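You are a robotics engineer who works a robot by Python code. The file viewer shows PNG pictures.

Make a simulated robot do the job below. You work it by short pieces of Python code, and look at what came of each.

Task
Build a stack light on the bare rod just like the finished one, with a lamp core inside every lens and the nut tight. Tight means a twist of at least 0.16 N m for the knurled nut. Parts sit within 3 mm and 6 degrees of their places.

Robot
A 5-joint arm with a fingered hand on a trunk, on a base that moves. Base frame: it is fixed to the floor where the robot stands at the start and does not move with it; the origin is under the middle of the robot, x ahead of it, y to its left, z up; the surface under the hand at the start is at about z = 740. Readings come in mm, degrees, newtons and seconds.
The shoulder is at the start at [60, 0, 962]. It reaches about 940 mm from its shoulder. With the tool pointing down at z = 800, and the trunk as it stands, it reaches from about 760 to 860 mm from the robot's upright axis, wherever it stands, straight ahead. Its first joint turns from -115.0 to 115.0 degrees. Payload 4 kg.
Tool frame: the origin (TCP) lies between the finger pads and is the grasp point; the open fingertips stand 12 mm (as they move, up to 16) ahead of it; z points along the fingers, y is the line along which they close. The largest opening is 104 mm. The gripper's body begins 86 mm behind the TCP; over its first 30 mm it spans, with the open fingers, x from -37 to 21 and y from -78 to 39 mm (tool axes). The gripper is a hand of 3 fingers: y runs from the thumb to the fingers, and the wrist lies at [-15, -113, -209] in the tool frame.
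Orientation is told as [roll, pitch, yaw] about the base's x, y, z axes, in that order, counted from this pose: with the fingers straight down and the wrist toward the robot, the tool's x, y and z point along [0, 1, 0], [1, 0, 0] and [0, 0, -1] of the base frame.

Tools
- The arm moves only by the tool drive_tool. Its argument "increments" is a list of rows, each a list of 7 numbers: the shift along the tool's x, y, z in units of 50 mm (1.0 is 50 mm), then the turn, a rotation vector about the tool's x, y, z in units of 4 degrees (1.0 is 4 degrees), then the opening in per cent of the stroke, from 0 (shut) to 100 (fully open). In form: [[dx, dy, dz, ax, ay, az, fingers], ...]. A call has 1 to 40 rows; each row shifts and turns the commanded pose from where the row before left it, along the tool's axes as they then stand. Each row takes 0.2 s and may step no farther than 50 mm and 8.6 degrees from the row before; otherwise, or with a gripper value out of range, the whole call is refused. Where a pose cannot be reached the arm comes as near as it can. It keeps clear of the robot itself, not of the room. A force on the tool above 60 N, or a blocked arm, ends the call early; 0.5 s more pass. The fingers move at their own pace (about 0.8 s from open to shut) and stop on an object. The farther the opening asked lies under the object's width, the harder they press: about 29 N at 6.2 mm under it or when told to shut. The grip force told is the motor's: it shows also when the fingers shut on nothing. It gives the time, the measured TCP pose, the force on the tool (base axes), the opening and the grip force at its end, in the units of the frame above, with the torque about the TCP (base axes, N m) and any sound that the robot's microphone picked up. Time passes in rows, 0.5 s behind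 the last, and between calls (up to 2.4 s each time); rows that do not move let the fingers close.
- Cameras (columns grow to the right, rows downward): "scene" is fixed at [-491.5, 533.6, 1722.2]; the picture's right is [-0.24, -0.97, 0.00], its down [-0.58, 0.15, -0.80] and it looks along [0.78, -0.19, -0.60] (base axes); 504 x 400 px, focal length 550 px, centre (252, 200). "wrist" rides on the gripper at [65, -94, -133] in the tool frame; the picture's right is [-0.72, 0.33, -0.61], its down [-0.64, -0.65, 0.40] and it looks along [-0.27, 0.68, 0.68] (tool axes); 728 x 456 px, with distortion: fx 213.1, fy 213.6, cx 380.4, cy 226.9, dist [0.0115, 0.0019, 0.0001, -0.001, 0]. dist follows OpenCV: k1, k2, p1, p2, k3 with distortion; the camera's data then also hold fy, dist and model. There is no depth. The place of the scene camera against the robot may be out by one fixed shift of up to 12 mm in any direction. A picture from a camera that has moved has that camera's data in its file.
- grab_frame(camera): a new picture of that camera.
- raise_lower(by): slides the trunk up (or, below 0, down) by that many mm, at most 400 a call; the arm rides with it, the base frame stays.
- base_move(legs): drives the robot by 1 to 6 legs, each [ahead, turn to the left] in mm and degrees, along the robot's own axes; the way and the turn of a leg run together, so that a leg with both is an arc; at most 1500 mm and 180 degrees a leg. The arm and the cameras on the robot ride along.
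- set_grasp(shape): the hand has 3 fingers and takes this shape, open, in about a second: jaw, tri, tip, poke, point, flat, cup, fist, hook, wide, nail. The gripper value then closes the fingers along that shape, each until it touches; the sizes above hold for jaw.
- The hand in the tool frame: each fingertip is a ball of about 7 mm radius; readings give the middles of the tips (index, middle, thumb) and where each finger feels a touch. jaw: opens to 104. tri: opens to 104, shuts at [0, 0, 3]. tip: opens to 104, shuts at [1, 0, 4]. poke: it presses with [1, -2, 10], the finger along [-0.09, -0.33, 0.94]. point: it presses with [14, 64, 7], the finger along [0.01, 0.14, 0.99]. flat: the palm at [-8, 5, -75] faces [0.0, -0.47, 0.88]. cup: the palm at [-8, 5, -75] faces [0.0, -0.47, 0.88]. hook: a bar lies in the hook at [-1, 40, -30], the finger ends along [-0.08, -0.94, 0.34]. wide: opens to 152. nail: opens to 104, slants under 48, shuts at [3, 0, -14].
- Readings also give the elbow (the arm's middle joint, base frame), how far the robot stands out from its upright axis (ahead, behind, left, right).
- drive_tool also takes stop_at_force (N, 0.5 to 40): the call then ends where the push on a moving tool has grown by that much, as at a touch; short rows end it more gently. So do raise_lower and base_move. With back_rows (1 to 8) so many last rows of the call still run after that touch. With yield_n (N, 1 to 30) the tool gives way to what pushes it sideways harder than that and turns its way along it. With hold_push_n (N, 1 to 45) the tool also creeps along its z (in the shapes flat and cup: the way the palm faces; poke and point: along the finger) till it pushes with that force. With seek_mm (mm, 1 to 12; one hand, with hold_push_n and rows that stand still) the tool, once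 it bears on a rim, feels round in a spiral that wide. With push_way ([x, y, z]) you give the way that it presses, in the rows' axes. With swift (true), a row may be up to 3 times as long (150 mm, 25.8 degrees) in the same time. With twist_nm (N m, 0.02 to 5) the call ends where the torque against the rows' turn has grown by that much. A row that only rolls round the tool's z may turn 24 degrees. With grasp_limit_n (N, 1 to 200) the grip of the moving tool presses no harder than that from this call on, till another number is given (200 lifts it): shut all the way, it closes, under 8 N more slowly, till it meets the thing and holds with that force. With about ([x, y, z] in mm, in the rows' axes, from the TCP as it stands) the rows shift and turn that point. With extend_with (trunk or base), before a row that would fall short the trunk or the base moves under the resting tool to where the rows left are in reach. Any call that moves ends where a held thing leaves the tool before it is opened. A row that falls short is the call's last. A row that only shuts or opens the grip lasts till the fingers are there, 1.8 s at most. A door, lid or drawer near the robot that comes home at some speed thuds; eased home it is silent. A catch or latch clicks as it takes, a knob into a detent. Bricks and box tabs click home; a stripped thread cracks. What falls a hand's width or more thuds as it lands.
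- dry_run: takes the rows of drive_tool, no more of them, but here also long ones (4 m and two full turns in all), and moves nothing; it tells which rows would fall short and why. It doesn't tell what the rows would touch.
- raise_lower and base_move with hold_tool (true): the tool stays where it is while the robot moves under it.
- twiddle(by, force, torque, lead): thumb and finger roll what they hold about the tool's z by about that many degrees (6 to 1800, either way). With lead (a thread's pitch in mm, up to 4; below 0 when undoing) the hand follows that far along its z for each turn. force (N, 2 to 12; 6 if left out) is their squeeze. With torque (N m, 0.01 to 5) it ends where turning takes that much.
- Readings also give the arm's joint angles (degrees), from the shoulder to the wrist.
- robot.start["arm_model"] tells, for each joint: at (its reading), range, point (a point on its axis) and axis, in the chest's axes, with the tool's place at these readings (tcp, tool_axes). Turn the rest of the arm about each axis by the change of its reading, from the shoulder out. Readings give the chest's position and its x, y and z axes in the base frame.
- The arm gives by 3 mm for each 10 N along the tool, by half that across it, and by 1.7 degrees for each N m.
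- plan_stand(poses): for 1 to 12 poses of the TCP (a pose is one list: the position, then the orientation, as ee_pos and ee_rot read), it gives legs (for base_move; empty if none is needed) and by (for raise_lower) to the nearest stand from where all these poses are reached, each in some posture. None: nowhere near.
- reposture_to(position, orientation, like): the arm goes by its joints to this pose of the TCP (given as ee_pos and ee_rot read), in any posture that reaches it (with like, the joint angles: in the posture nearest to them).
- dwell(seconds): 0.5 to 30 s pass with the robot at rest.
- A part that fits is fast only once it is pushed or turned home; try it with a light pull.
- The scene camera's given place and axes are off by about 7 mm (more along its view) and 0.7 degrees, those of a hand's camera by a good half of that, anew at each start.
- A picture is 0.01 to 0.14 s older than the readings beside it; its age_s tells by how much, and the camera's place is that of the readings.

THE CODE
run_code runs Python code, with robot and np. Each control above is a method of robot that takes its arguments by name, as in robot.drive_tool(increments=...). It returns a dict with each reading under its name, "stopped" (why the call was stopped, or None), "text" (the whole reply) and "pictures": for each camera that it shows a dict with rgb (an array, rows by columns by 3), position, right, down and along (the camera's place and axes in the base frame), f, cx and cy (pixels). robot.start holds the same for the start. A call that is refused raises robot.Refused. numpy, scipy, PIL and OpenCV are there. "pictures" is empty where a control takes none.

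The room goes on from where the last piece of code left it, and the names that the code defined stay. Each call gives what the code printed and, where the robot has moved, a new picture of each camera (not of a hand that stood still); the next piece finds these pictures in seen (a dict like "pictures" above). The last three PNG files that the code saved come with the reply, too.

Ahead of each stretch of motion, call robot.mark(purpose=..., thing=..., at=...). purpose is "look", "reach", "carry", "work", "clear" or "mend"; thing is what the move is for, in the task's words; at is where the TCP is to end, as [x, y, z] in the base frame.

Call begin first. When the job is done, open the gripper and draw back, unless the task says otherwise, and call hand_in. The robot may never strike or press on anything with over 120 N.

Request:
begin()

```text
The code runs in /workdir/runs/start0.
t: 0.0
ee_pos: [550.6, 4.7, 1196.1]
ee_rot: [-0.5, 0.0, -0.4]
force: [-0.4, 0.1, -0.9]
torque: [-0.04, -0.04, 0.0]
opening: 103.5
finger_force: 0.1
shape: jaw
fingertips: [[5.5, 57.7, 2.5], [-10.7, 59.2, 3.5], [-0.3, -59.4, 1.5]]
joint angles: [1.1, -0.3, 0.0, 79.4, 0.0, 63.9, -0.9]
elbow: [95.3, 0.3, 1302.7]
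trunk travel left (down, up): [-475.0, 515.0]
robot x, y, heading: [-0.7, -1.9, -0.1]
stands out: [626.0, 286.0, 326.0, 326.0]
chest position: [0.2, -0.2, 962.3]
chest axes: [[1.0, 0.0, 0.0], [0.0, 1.0, -0.0001], [0.0, 0.0001, 1.0]]
at 0 s; pictures: scene, wrist
```

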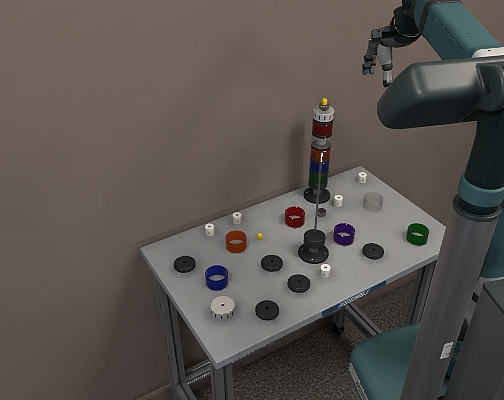

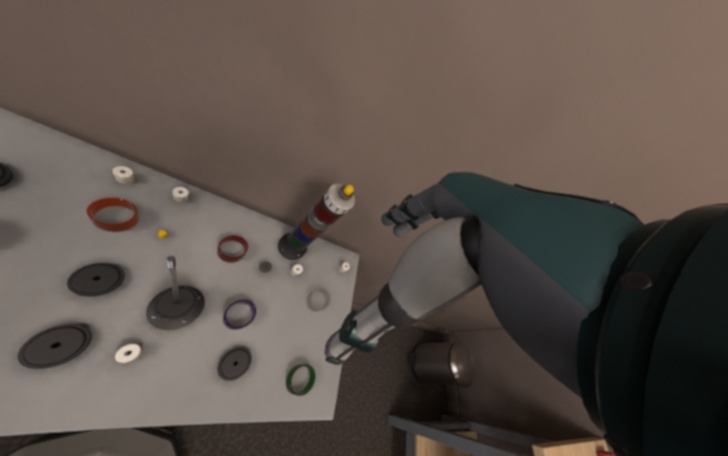

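```python
import numpy as np, cv2, os, json
from PIL import Image
print(os.getcwd(), os.listdir('.'))
s=robot.start
for k,v in s.items():
    if k not in('pictures',): print(k,':',v)
for c,p in s['pictures'].items():
    print(c,{k:(v if k!='rgb' else v.shape) for k,v in p.items()})
def crop(img,box,sc,name):
    x0,y0,x1,y1=box
    im=cv2.resize(img[y0:y1,x0:x1],None,fx=sc,fy=sc,interpolation=cv2.INTER_CUBIC)
    Image.fromarray(im).save(name)
crop(s['pictures']['scene']['rgb'],(130,80,460,380),4,'a.png')
crop(s['pictures']['wrist']['rgb'],(0,140,400,440),3.5,'b.png')
crop(s['pictures']['scene']['rgb'],(280,85,370,275),7,'c.png')
print([m for m in dir(robot) if not m.startswith('_')])
```

```text
/workdir/runs/start0 ['now.json', '.link', '.new', '.mark', '.shown', 'printed.txt', 'pics']
stopped : None
text : t: 0.0
ee_pos: [550.6, 4.7, 1196.1]
ee_rot: [-0.5, 0.0, -0.4]
force: [-0.4, 0.1, -0.9]
torque: [-0.04, -0.04, 0.0]
opening: 103.5
finger_force: 0.1
shape: jaw
fingertips: [[5.5, 57.7, 2.5], [-10.7, 59.2, 3.5], [-0.3, -59.4, 1.5]]
joint angles: [1.1, -0.3, 0.0, 79.4, 0.0, 63.9, -0.9]
elbow: [95.3, 0.3, 1302.7]
trunk travel left (down, up): [-475.0, 515.0]
robot x, y, heading: [-0.7, -1.9, -0.1]
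stands out: [626.0, 286.0, 326.0, 326.0]
chest position: [0.2, -0.2, 962.3]
chest axes: [[1.0, 0.0, 0.0], [0.0, 1.0, -0.0001], [0.0, 0.0001, 1.0]]
t : 0.0
ee_pos : [550.6, 4.7, 1196.1]
ee_rot : [-0.5, 0.0, -0.4]
force : [-0.4, 0.1, -0.9]
torque : [-0.04, -0.04, 0.0]
opening : 103.5
finger_force : 0.1
shape : jaw
fingertips : [[5.5, 57.7, 2.5], [-10.7, 59.2, 3.5], [-0.3, -59.4, 1.5]]
joint angles : [1.1, -0.3, 0.0, 79.4, 0.0, 63.9, -0.9]
elbow : [95.3, 0.3, 1302.7]
trunk travel left (down, up) : [-475.0, 515.0]
robot x, y, heading : [-0.7, -1.9, -0.1]
stands out : [626.0, 286.0, 326.0, 326.0]
chest position : [0.2, -0.2, 962.3]
chest axes : [[1.0, 0.0, 0.0], [0.0, 1.0, -0.0001], [0.0, 0.0001, 1.0]]
arm_model : {'at': [1.08, -0.3, 0.0, 79.42, 0.0, 63.89, -0.89], 'range': [[-112.0, 112.0], [-18.0, 155.0], [0.0, 0.0], [2.0, 147.0], [0.0, 0.0], [-115.0, 115.0], [-172.0, 172.0]], 'point': [[60.0, -0.1, -99.9], [60.0, -0.1, 0.1], [59.4, -0.1, 101.9], [95.5, -0.8, 339.6], [199.9, -2.8, 397.8], [436.7, -7.2, 443.3], [478.8, -8.0, 387.4]], 'axis': [[0.0, 0.0001, -1.0], [0.0189, 0.9998, 0.0001], [0.0, 0.0, 0.0], [0.0189, 0.9998, 0.0001], [0.0, 0.0, 0.0], [0.0189, 0.9998, 0.0001], [0.6016, -0.0113, -0.7987]], 'slides': [False, False, False, False, False, False, False], 'tcp': [550.2, 5.2, 233.9], 'tool_axes': [[0.0065, 0.9999, -0.0092], [1.0, -0.0065, -0.0002], [-0.0002, -0.0092, -1.0]]}
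scene {'position': array([-491.5,  533.6, 1722.2]), 'right': array([-0.2428, -0.9701,  0.    ]), 'down': array([-0.5802,  0.1452, -0.8014]), 'along': array([ 0.7774, -0.1946, -0.5981]), 'f': 549.5, 'cx': 252.0, 'cy': 200.0, 'age_s': 0.041, 'rgb': (400, 504, 3)}
wrist {'position': array([ 456.4,   72. , 1327.1]), 'right': array([ 0.323 , -0.7151,  0.6199]), 'down': array([-0.6573, -0.6407, -0.3967]), 'along': array([ 0.6809, -0.2793, -0.677 ]), 'f': 213.1, 'cx': 380.4, 'cy': 226.9, 'fy': 213.6, 'dist': array([ 0.0115,  0.0019,  0.0001, -0.001 ,  0.    ]), 'model': 'radial', 'age_s': 0.055, 'rgb': (456, 728, 3)}
['Refused', 'start']
at 0 s; pictures: a.png, b.png, c.png
```

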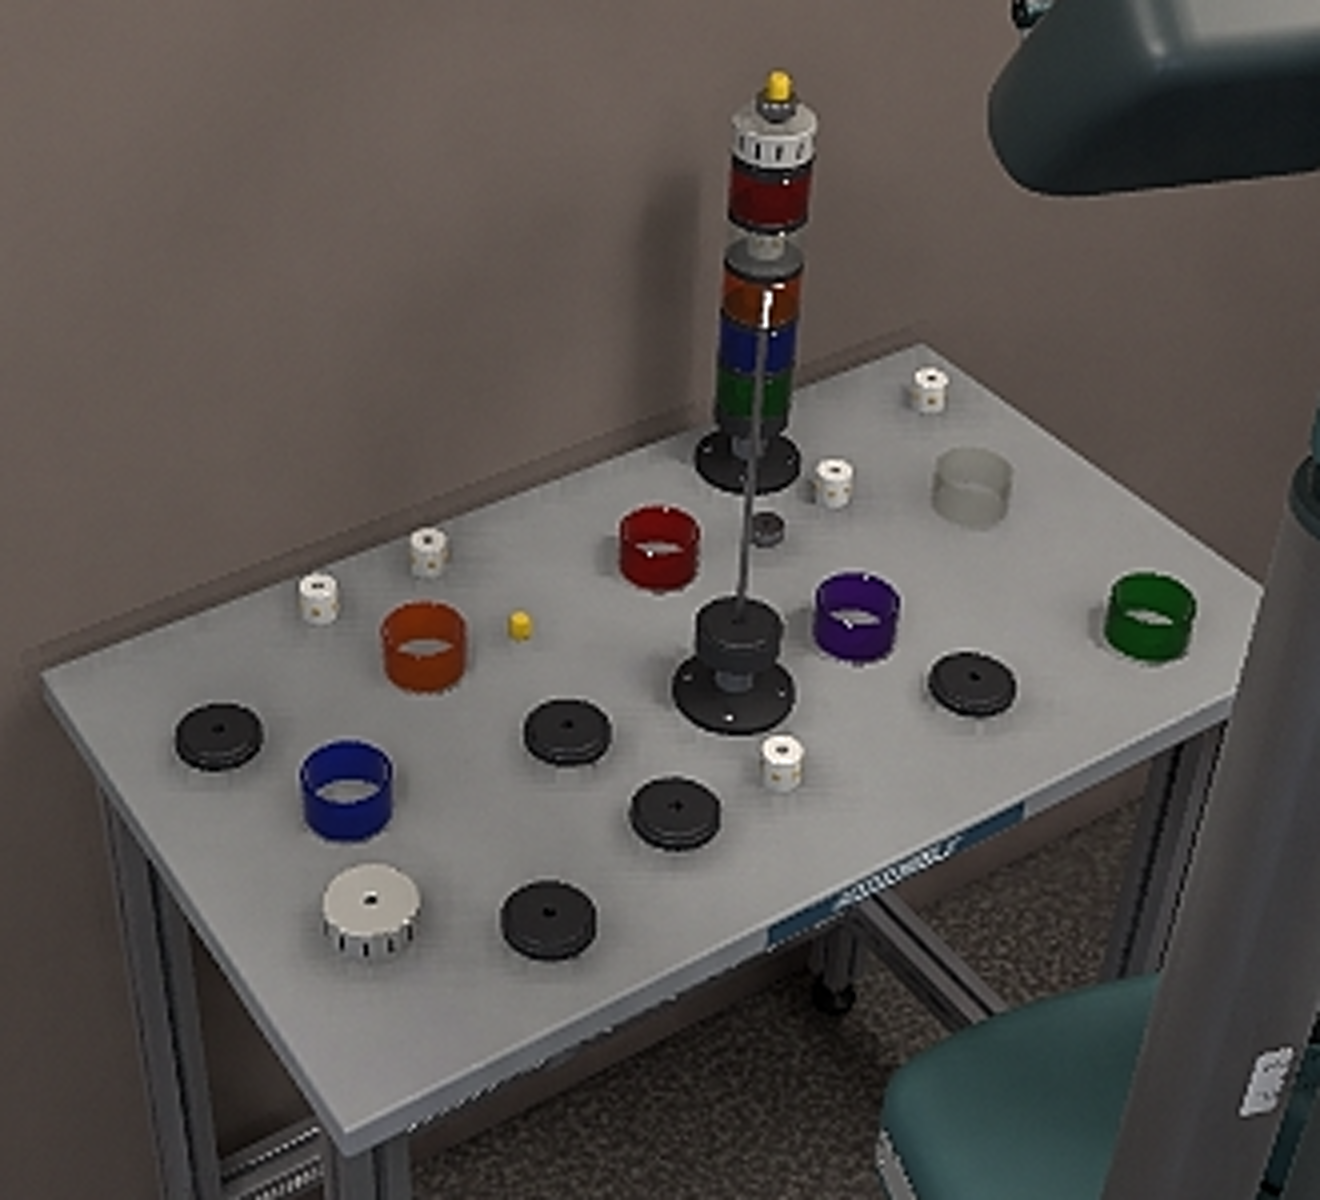

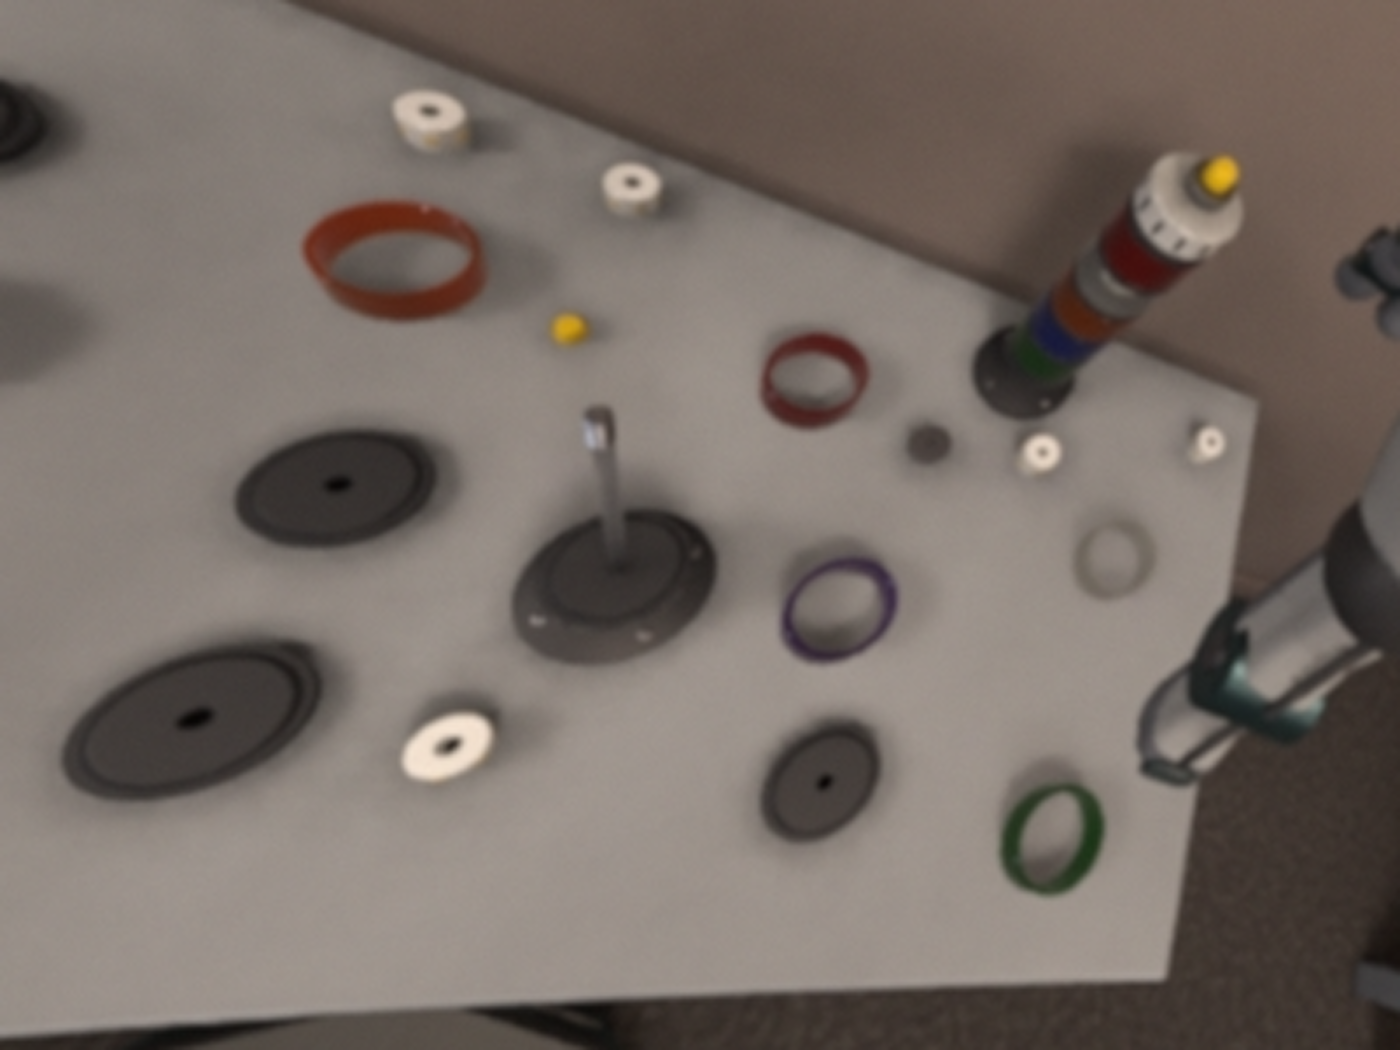

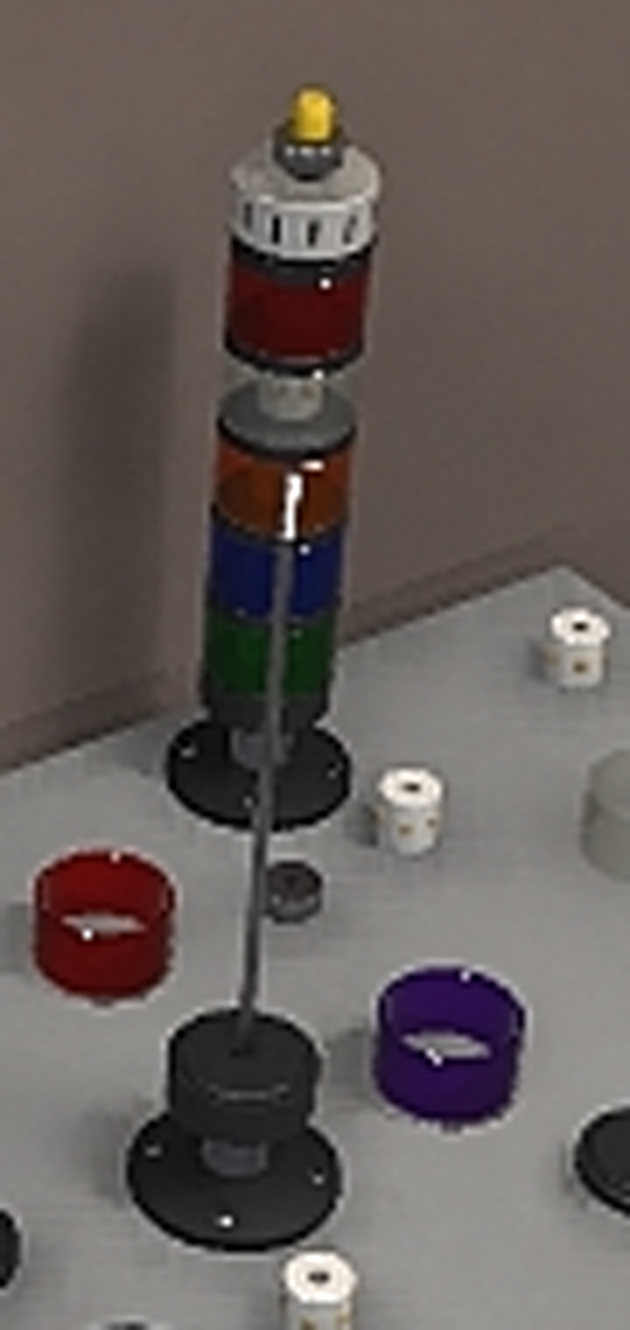

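```python
def avg(cam,n=8):
    ims=[]
    for i in range(n):
        r=robot.grab_frame(camera=cam)
        p=r['pictures'][cam]; ims.append(p['rgb'].astype(np.float32))
    p=dict(p); p['rgb']=np.clip(np.mean(ims,0)+.5,0,255).astype(np.uint8); p['f32']=np.mean(ims,0)
    return p,r
S0,r=avg('scene',10)
W0,r=avg('wrist',10)
print(r['text'])
print({k:v for k,v in W0.items() if k not in('rgb','f32')})
def crop(img,box,sc,name,gam=1.0,grid=None):
    x0,y0,x1,y1=box
    im=cv2.resize(np.ascontiguousarray(img[y0:y1,x0:x1]),None,fx=sc,fy=sc,interpolation=cv2.INTER_CUBIC)
    if gam!=1: im=(255*(np.clip(im,0,255)/255.)**gam).astype(np.uint8)
    im=im.astype(np.uint8)
    if grid:
        for x in range((x0//grid+1)*grid,x1,grid):
            X=int((x-x0+.5)*sc); cv2.line(im,(X,0),(X,8),(0,255,255),1); cv2.putText(im,str(x),(X-12,20),0,0.4,(0,255,255),1)
        for y in range((y0//grid+1)*grid,y1,grid):
            Y=int((y-y0+.5)*sc); cv2.line(im,(0,Y),(8,Y),(0,255,255),1); cv2.putText(im,str(y),(10,Y+4),0,0.4,(0,255,255),1)
    if name: Image.fromarray(im).save(name)
    return im
crop(S0['rgb'],(295,92,350,210),11,'a.png',0.6,10)
crop(W0['rgb'],(270,175,365,270),12,'b.png',0.7,10)
crop(S0['rgb'],(250,195,370,300),11,'c.png',0.6,10)
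```

```text
taken
{'position': array([ 456.4,   72. , 1327.1]), 'right': array([ 0.323 , -0.7151,  0.6199]), 'down': array([-0.6573, -0.6407, -0.3967]), 'along': array([ 0.6809, -0.2793, -0.677 ]), 'f': 213.1, 'cx': 380.4, 'cy': 226.9, 'fy': 213.6, 'dist': array([ 0.0115,  0.0019,  0.0001, -0.001 ,  0.    ]), 'model': 'radial', 'age_s': 0.055}
at 0 s; pictures: a.png, b.png, c.png
```

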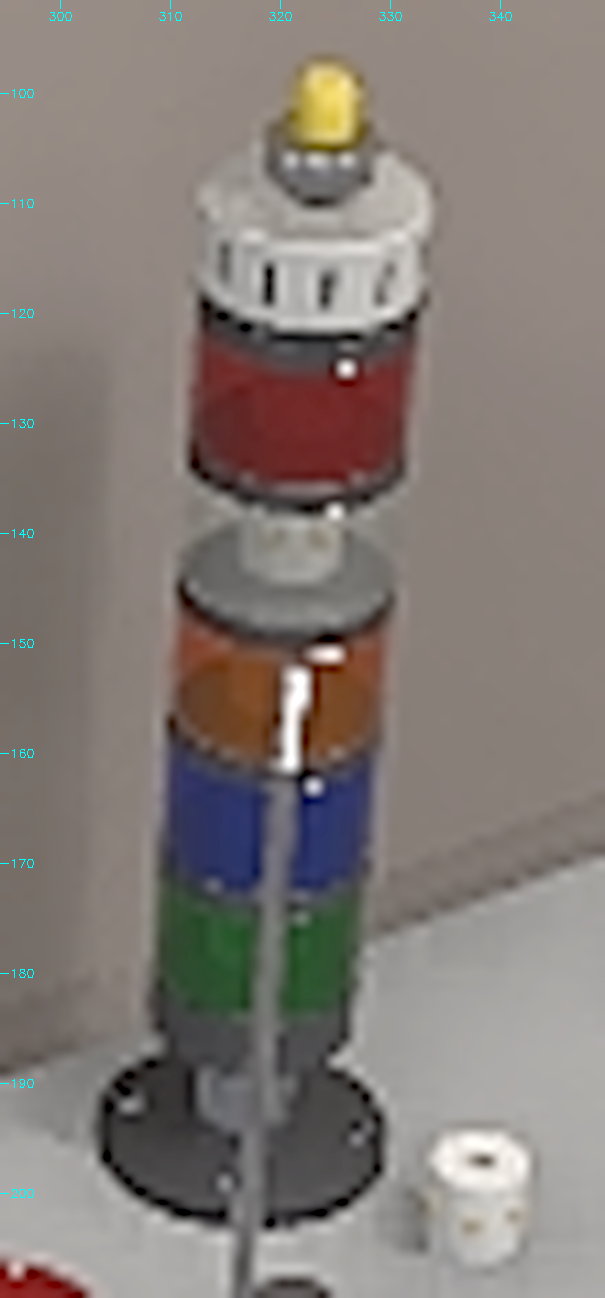

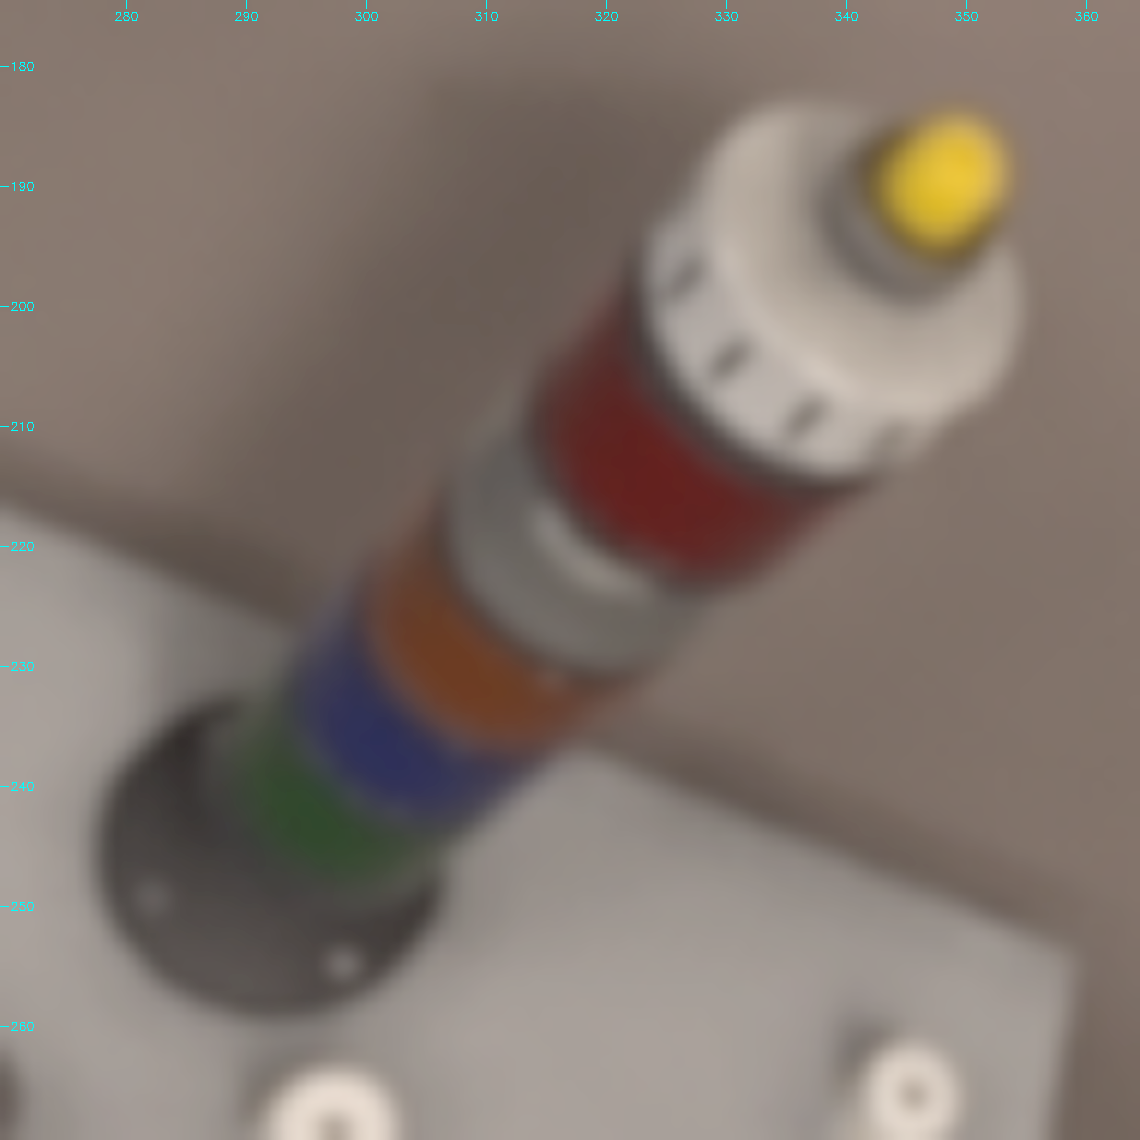

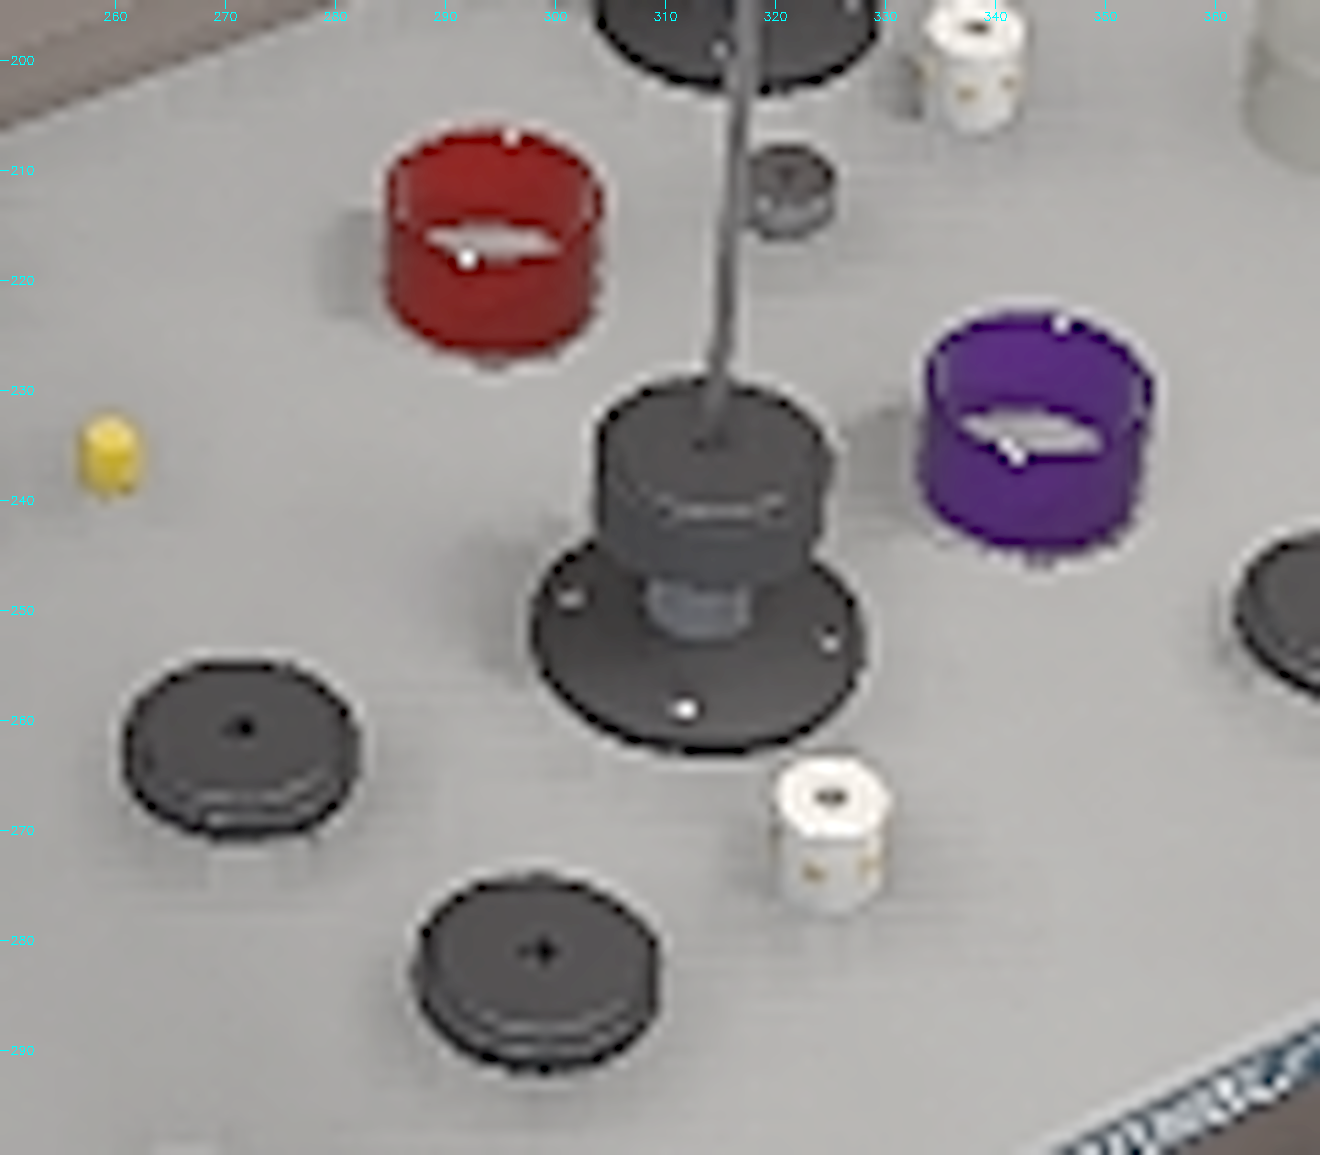

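```python
def K(p): return np.array([[p['f'],0,p['cx']],[0,p.get('fy',p['f']),p['cy']],[0,0,1.]])
def Rc(p):
    R=np.array([p['right'],p['down'],p['along']],float)
    U,_,V=np.linalg.svd(R); return U@V
def proj(p,X):
    X=np.atleast_2d(np.array(X,float)); c=(X-p['position'])@Rc(p).T
    x=c[:,0]/c[:,2]; y=c[:,1]/c[:,2]
    if 'dist' in p:
        k1,k2,p1,p2,k3=p['dist']; r2=x*x+y*y; f=1+k1*r2+k2*r2*r2+k3*r2**3
        x,y=x*f+2*p1*x*y+p2*(r2+2*x*x), y*f+p1*(r2+2*y*y)+2*p2*x*y
    return np.c_[x*p['f']+p['cx'],y*p.get('fy',p['f'])+p['cy']]
def ray(p,uv):
    uv=np.array(uv,float).reshape(-1,1,2)
    if 'dist' in p:
        n=cv2.undistortPointsIter(uv,K(p),np.array(p['dist'],float),None,None,(3,100,1e-9)).reshape(-1,2)
    else: n=(uv.reshape(-1,2)-[p['cx'],p['cy']])/p['f']
    d=np.c_[n,np.ones(len(n))]@Rc(p); d/=np.linalg.norm(d,axis=1)[:,None]
    return d[0] if len(d)==1 else d
def onz(p,uv,z):
    d=ray(p,uv); 
    if d.ndim==1: return p['position']+d*(z-p['position'][2])/d[2]
    return p['position']+d*((z-p['position'][2])/d[:,2])[:,None]
def tri(obs):
    A=np.zeros((3,3)); b=np.zeros(3)
    for p,uv in obs:
        d=ray(p,uv); M=np.eye(3)-np.outer(d,d); A+=M; b+=M@p['position']
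    X=np.linalg.solve(A,b)
    return X,[np.round(proj(p,X)[0]-uv,1) for p,uv in obs]
np.set_printoptions(precision=2,suppress=True,linewidth=150)
def sA(x,y): return np.array([130+x/4-.5+.125,80+y/4-.5+.125])
def wB(x,y): return np.array([x/3.5-.5+.14,140+y/3.5-.5+.14])
pts={'coreA':(sA(318,586),wB(430,110)),'coreB':(sA(428,540),wB(632,182)),'coreC':(sA(782,750),wB(448,746)),'coreD':(sA(835,470),wB(1042,452)),'coreE':(sA(931,378),wB(1211,442)),
'd1':(sA(567,724),wB(338,484)),'d2':(sA(676,805),wB(196,718)),'d3':(sA(974,677),wB(825,782)),
'cap':(sA(520,624),wB(568,328)),'nut':(sA(765,522),wB(929,444)),'rodbase':((314,235),wB(618,566)),'rodtop':((321.7,152.5),wB(598,418)),
'modelcap':((324.3,99),(349,188)),'corner':(sA(922,345),wB(1257,401))}
for k,(a,b) in pts.items():
    X,e=tri([(S0,a),(W0,b)]); print(k,X,e)
for k,a in {'d4':sA(549,912),'d5':sA(219,729),'buz':sA(371,900)}.items(): print(k,onz(S0,a,755),onz(S0,a,770))
for k,a in {'c1':sA(42,677),'c2':sA(345,1135),'c3':sA(922,345)}.items(): print(k,onz(S0,a,740))
print(onz(W0,wB(1166,980),740),onz(W0,wB(1257,401),740),onz(W0,wB(0,1035),740))
```

```text
coreA [647.24 370.76 784.11] [array([-1.2, -1.1]), array([0.4, 2.3])]
coreB [675.13 289.38 787.  ] [array([-1.5, -1.2]), array([0.4, 2.5])]
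coreC [429.03 125.05 776.71] [array([-3.3, -0.8]), array([2.1, 5. ])]
coreD [682.42  -5.4  787.86] [array([-3.5, -0.8]), array([1.6, 3.7])]
coreE [ 773.28 -115.97  788.35] [array([-4. , -0.4]), array([2. , 3.5])]
d1 [491.88 242.93 769.56] [array([-2.3, -1.1]), array([1.3, 3.8])]
d2 [409.36 198.51 766.64] [array([-2.9, -1. ]), array([1.9, 5. ])]
d3 [473.31 -22.28 764.52] [array([-4. , -0.1]), array([2.7, 4.6])]
cap [595.11 246.21 768.47] [array([-2. , -1.2]), array([0.8, 3.2])]
nut [646.25  58.33 780.23] [array([-3. , -0.9]), array([1.3, 3.5])]
rodbase [507.37 128.93 817.68] [array([-3. , -0.9]), array([1.7, 4.4])]
rodtop [ 504.97  128.08 1065.56] [array([-2.9, -1.4]), array([2.3, 7.9])]
modelcap [ 700.94   49.8  1095.64] [array([-1.5, -1.3]), array([-0.1,  3.4])]
corner [ 852.55 -144.8   763.85] [array([-4. , -0.5]), array([1.8, 3.3])]
d4 [350.35 287.13 755.  ] [337.29 290.96 770.  ]
d5 [551.04 450.9  755.  ] [534.88 452.18 770.  ]
buz [384.67 385.89 755.  ] [371.08 388.18 770.  ]
c1 [646.03 556.82 740.  ]
c2 [237.63 430.68 740.  ]
c3 [ 880.02 -173.02  740.  ]
[ 468.28 -276.78  740.  ] [ 875.38 -142.42  740.  ] [326.95 165.04 740.  ]
at 0 s; pictures: none, as the robot has not moved
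```

```python
crop(S0['rgb'],(165,205,290,330),10,'a.png',0.7,10)
crop(S0['rgb'],(325,160,450,270),10,'b.png',0.9,10)
crop(W0['rgb'],(105,235,265,385),8,'c.png',0.7,10)
print(os.listdir('pics'))
```

```text
['001_scene.png', '016_wrist.json', '009_scene.png', '020_wrist.png', '000_scene.png', '010_scene.png', '011_scene.png', '006_scene.png', '009_scene.json', '002_scene.png', '007_scene.png', '011_scene.json', '021_wrist.json', '000_wrist.json', '000_scene.json', '018_wrist.json', '001_wrist.json', '014_wrist.json', '005_scene.png', '001_wrist.png', '013_wrist.png', '017_wrist.json', '005_scene.json', '003_scene.json', '003_scene.png', '000_wrist.png', '019_wrist.png', '006_scene.json', '014_wrist.png', '012_wrist.json', '020_wrist.json', '012_wrist.png', '007_scene.json', '015_wrist.json', '008_scene.png', '021_wrist.png', '019_wrist.json', '017_wrist.png', '004_scene.json', '015_wrist.png', '010_scene.json', '016_wrist.png', '002_scene.json', '004_scene.png', '018_wrist.png', '008_scene.json', '001_scene.json', '013_wrist.json']
at 0 s; pictures: a.png, b.png, c.png
```

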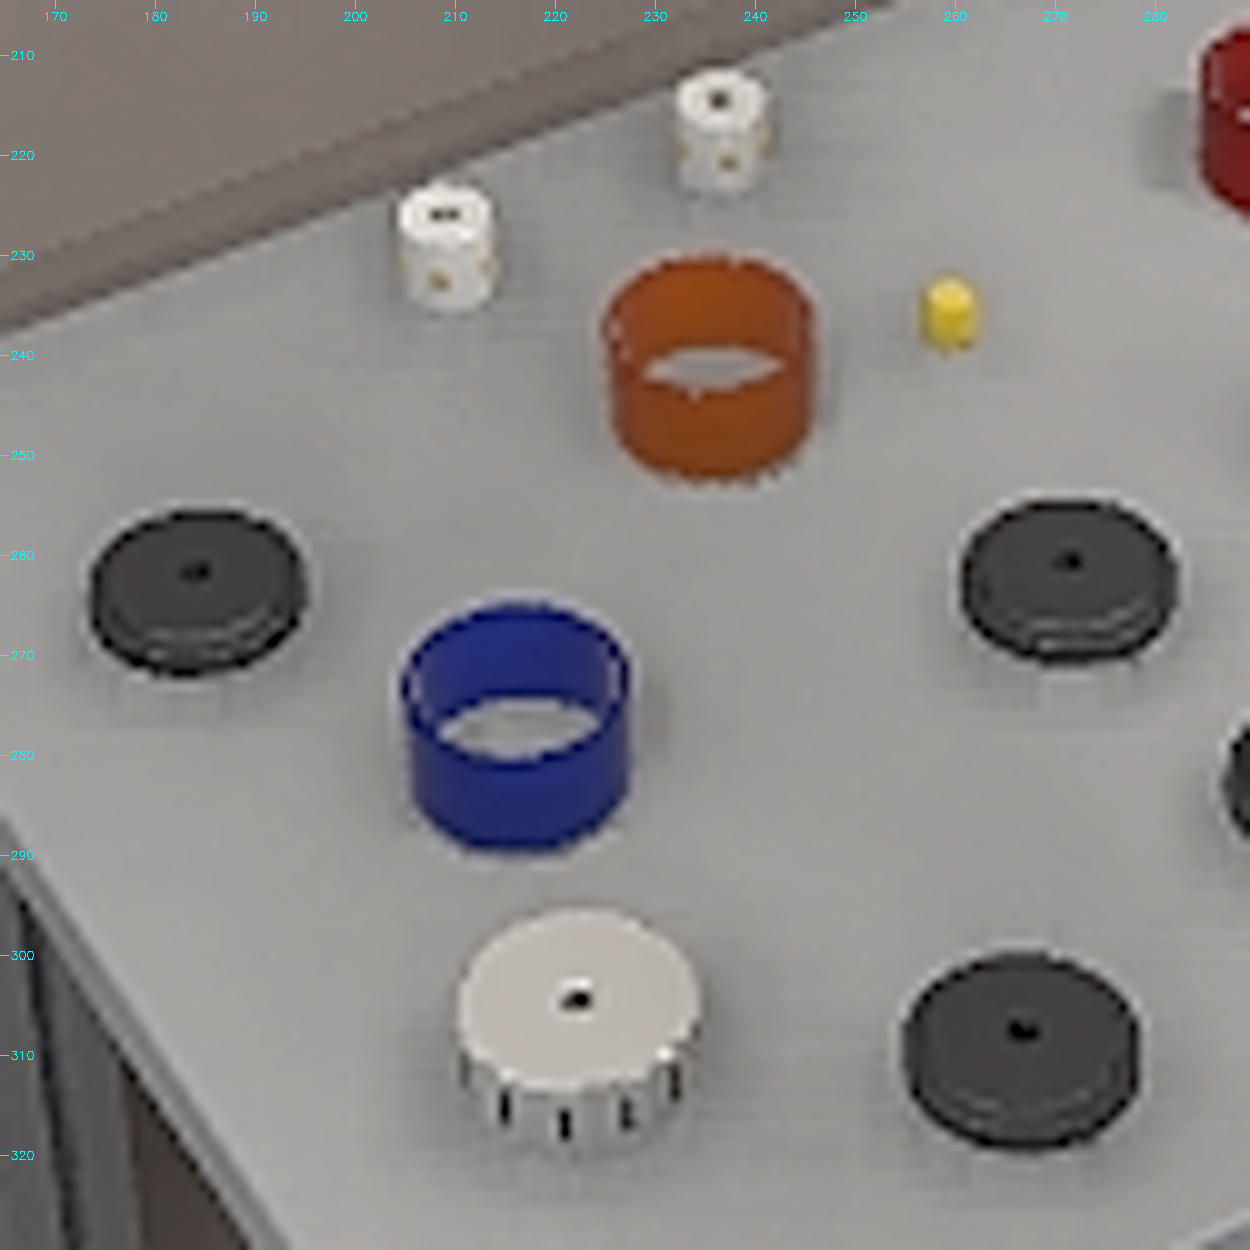

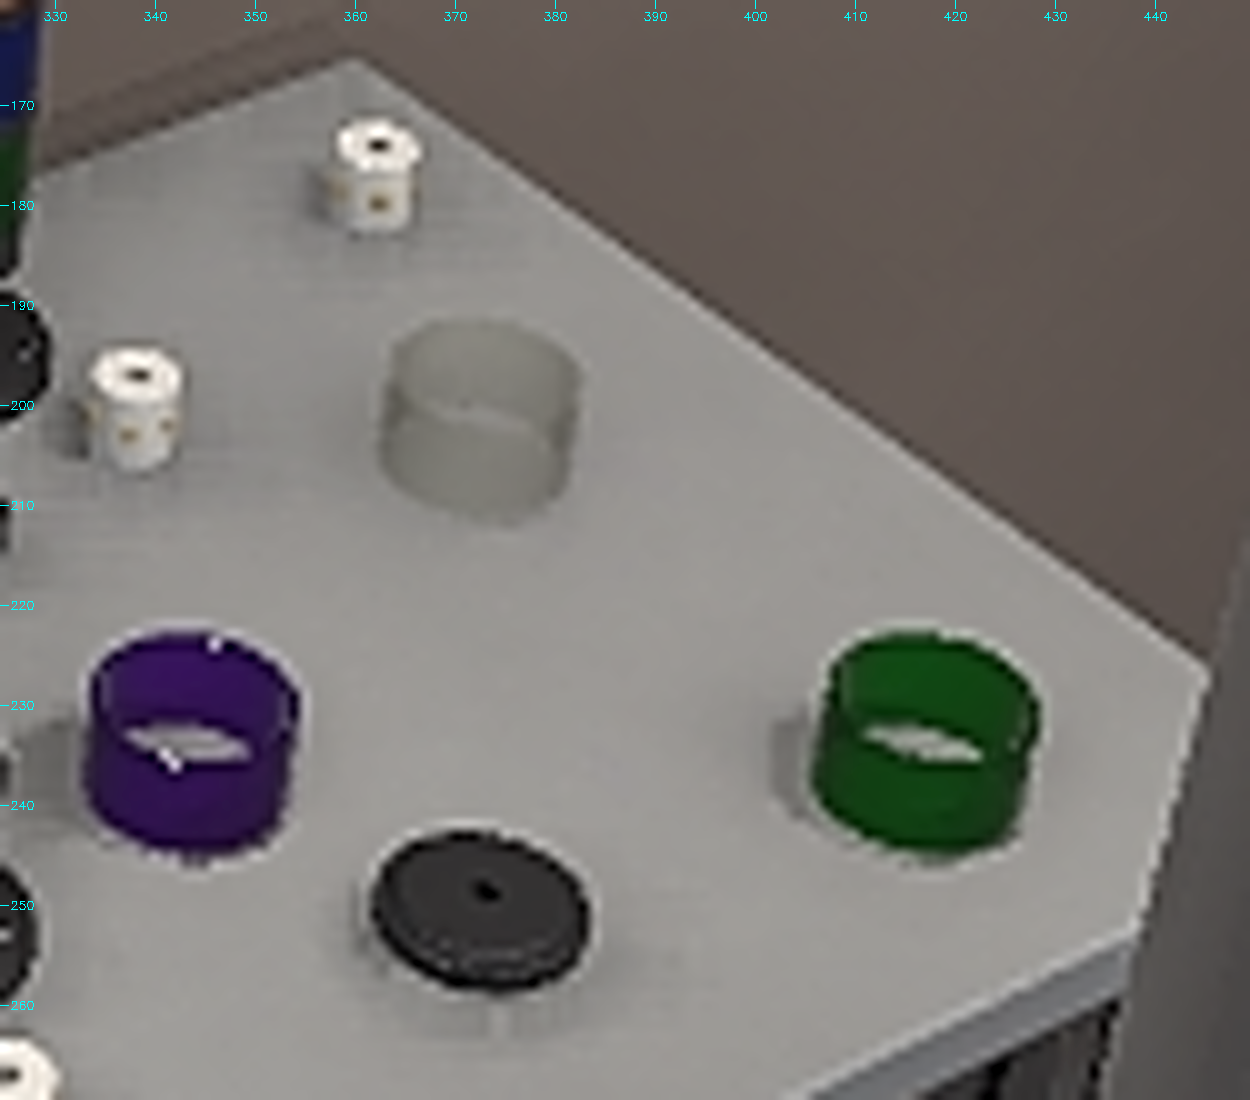

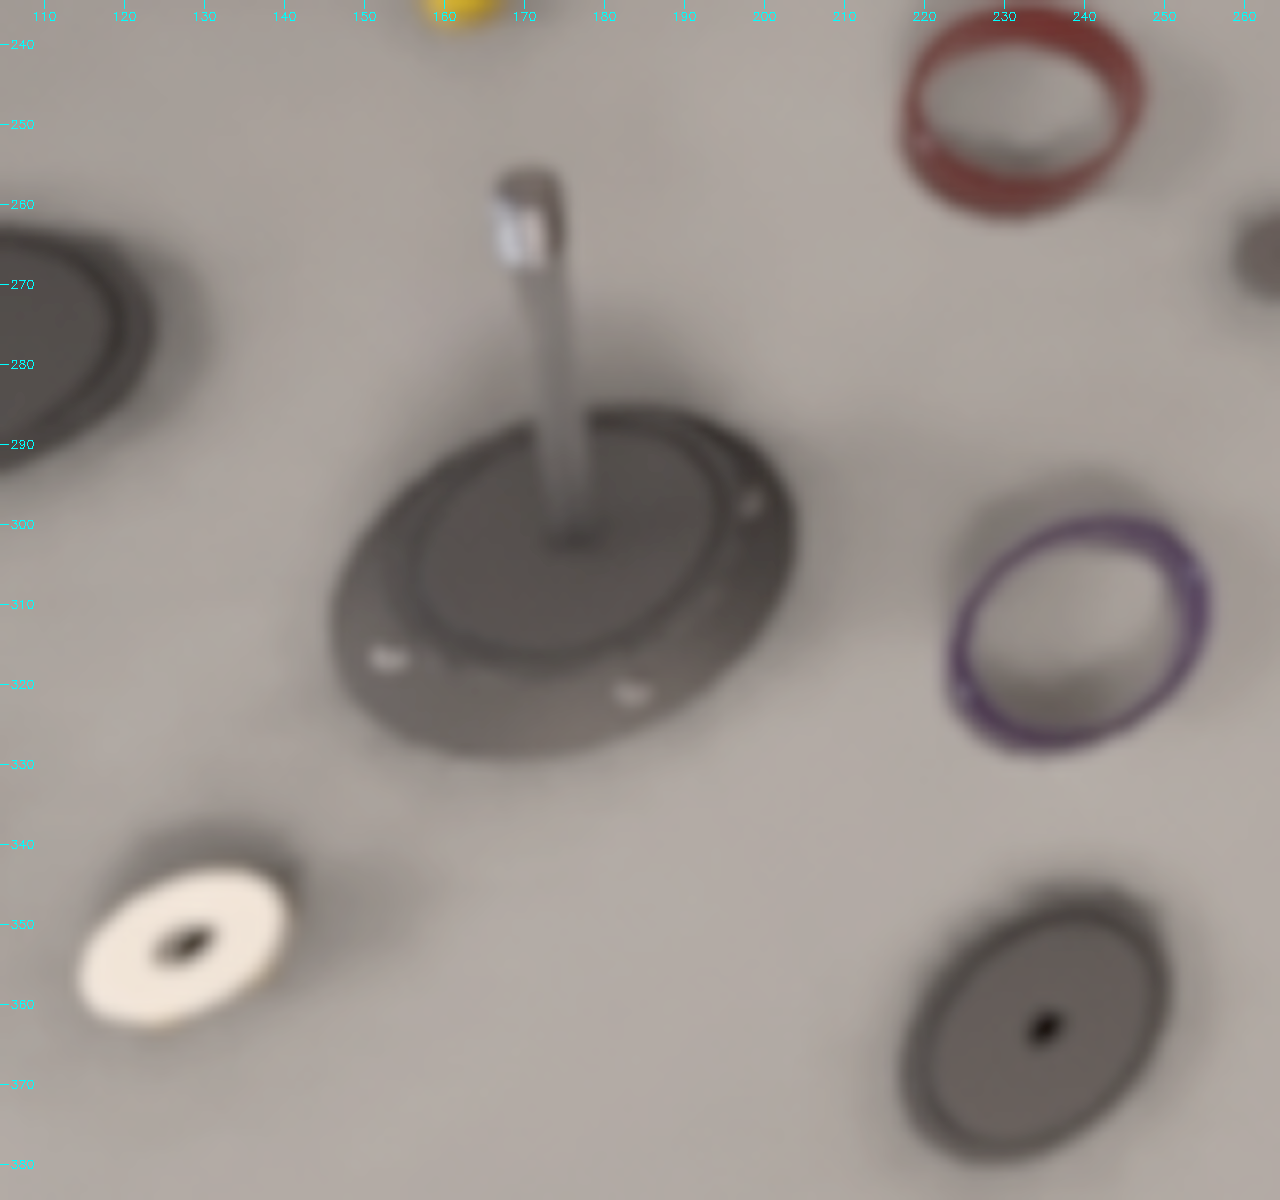

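```python
from scipy.optimize import least_squares
from scipy.spatial.transform import Rotation as Rot
from scipy.ndimage import map_coordinates, gaussian_filter
def blob(p,uv,rad=2.5,dark=True):
    g=p['rgb'].astype(float).mean(2); uv=np.array(uv,float)
    for it in range(6):
        a=np.arange(-rad,rad+.01,.25); X,Y=np.meshgrid(a,a); m=X**2+Y**2<=rad**2
        v=map_coordinates(g,[uv[1]+Y[m],uv[0]+X[m]],order=1)
        v=-v if dark else v
        w=np.clip(v-(np.median(v)*.6+v.max()*.4),0,None)
        uv=uv+np.array([(w*X[m]).sum(),(w*Y[m]).sum()])/w.sum()
    return uv
def adj(p,d):
    q=dict(p); R=Rc(p); R2=Rot.from_rotvec(np.radians(d[3:6])).as_matrix()@R
    q['position']=p['position']+R.T@d[:3]; q['right'],q['down'],q['along']=R2; return q
P={}
for k in ['coreA','coreB','coreC','coreD','coreE']: P[k]=('core',blob(S0,pts[k][0],2),blob(W0,pts[k][1],3))
for k in ['d1','d2','d3']: P[k]=('disc',blob(S0,pts[k][0],2.5),blob(W0,pts[k][1],5))
P['s1']=('scr',blob(S0,(311.7,259),2,False),blob(W0,(153,316.8),4,False))
P['s2']=('scr',blob(S0,(325,252.7),2,False),blob(W0,(183.4,321),4,False))
P['cor']=('tab',np.array([360,165.2]),np.array([359.3,254]))
P['cap']=('cap',np.array([259.6,236.]),wB(568,328))
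P['mcap']=('mcap',np.array([324.2,100.5]),np.array([348.2,189.3]))
P['rt']=('rt',np.array([321.6,152.5]),np.array([170.5,258]))
P['rb']=('rb',np.array([314,234.8]),np.array([176,301.7]))
for k,v in P.items(): print(k,v)
names=list(P); types=sorted(set(v[0] for v in P.values()))
h0={'core':770,'disc':752,'scr':747,'tab':740,'cap':750,'mcap':1080,'rt':1050,'rb':800}
def unpack(x):
    xy={k:x[12+2*i:14+2*i] for i,k in enumerate(names)}; o=12+2*len(names)
    return x[:6],x[6:12],xy,{t:x[o+i] for i,t in enumerate(types)}
def res(x):
    a,b,xy,h=unpack(x); S=adj(S0,a); W=adj(W0,b); r=[]
    for k in names:
        X=[*xy[k],h[P[k][0]]]; sg=.2 if P[k][0] in('core','disc') else .6
        r+=list((proj(S,X)[0]-P[k][1])/sg)+list((proj(W,X)[0]-P[k][2])/sg)
    r+=list(a[:3]/8)+list(a[3:]/.45)+list(b[:3]/2.5)+list(b[3:]/.3)+[(h['tab']-740)/3]+list((xy['rt']-xy['rb'])/.5)
    return np.array(r)
x0=np.r_[np.zeros(12),np.concatenate([onz(W0,P[k][2],h0[P[k][0]])[:2] for k in names]),[h0[t] for t in types]]
o=least_squares(res,x0); a,b,xy,h=unpack(o.x)
print(o.cost,a,b,h); print(xy); print(res(o.x)[:4*len(names)].reshape(-1,4))
```

```text
coreA ('core', array([208.94, 225.99]), array([122.29, 171.26]))
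coreB ('core', array([236.44, 214.56]), array([180.16, 191.63]))
coreC ('core', array([325.18, 267.  ]), array([128.32, 352.54]))
coreD ('core', array([338.42, 197.03]), array([297.41, 268.76]))
coreE ('core', array([362.38, 174.05]), array([345.72, 265.72]))
d1 ('disc', array([271.75, 260.68]), array([ 96.12, 277.97]))
d2 ('disc', array([298.99, 280.97]), array([ 55.36, 344.9 ]))
d3 ('disc', array([373.24, 248.76]), array([235.21, 363.04]))
s1 ('scr', array([311.89, 258.99]), array([152.82, 316.96]))
s2 ('scr', array([324.99, 253.02]), array([183.38, 321.44]))
cor ('tab', array([360. , 165.2]), array([359.3, 254. ]))
cap ('cap', array([259.6, 236. ]), array([161.93, 233.35]))
mcap ('mcap', array([324.2, 100.5]), array([348.2, 189.3]))
rt ('rt', array([321.6, 152.5]), array([170.5, 258. ]))
rb ('rb', array([314. , 234.8]), array([176. , 301.7]))
4.726629145321519 [-6.21  2.06  5.82  0.24  0.59  0.2 ] [ 0.94  0.17 -0.98 -0.05  0.03 -0.19] {'cap': np.float64(747.0451018792287), 'core': np.float64(764.0166975036984), 'disc': np.float64(754.1102925589574), 'mcap': np.float64(1053.670243224207), 'rb': np.float64(802.8002516321462), 'rt': np.float64(1050.3028463715339), 'scr': np.float64(748.2370950938026), 'tab': np.float64(739.0145068877858)}
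{'coreA': array([658.73, 387.99]), 'coreB': array([689.93, 305.05]), 'coreC': array([433.36, 134.9 ]), 'coreD': array([699.02,   0.63]), 'coreE': array([ 794.13, -113.06]), 'd1': array([497.02, 255.22]), 'd2': array([412.13, 209.69]), 'd3': array([477.96, -13.22]), 's1': array([484.53, 152.34]), 's2': array([498.18, 111.03]), 'cor': array([ 878.08, -143.36]), 'cap': array([605.52, 260.03]), 'mcap': array([749.81,  48.91]), 'rt': array([513.29, 139.23]), 'rb': array([513.28, 139.17])}
[[ 0.28  0.13 -0.02 -0.24]
 [ 0.09 -0.03 -0.03 -0.06]
 [ 0.82  0.05 -0.26 -0.47]
 [-0.11  0.73  0.36 -0.18]
 [-0.3  -0.36 -0.    0.41]
 [-0.17 -0.2   0.    0.15]
 [-0.69 -0.06  0.18  0.38]
 [-0.11 -0.07  0.03  0.08]
 [-0.32  0.09  0.13  0.18]
 [ 0.32 -0.12 -0.15 -0.17]
 [ 0.13 -0.51 -0.38  0.12]
 [-0.21 -0.12  0.02  0.18]
 [ 0.19  0.16  0.01 -0.17]
 [-0.34 -0.28  0.08  0.29]
 [ 0.62  0.27 -0.28 -0.63]]
at 0 s; pictures: none, as the robot has not moved
```

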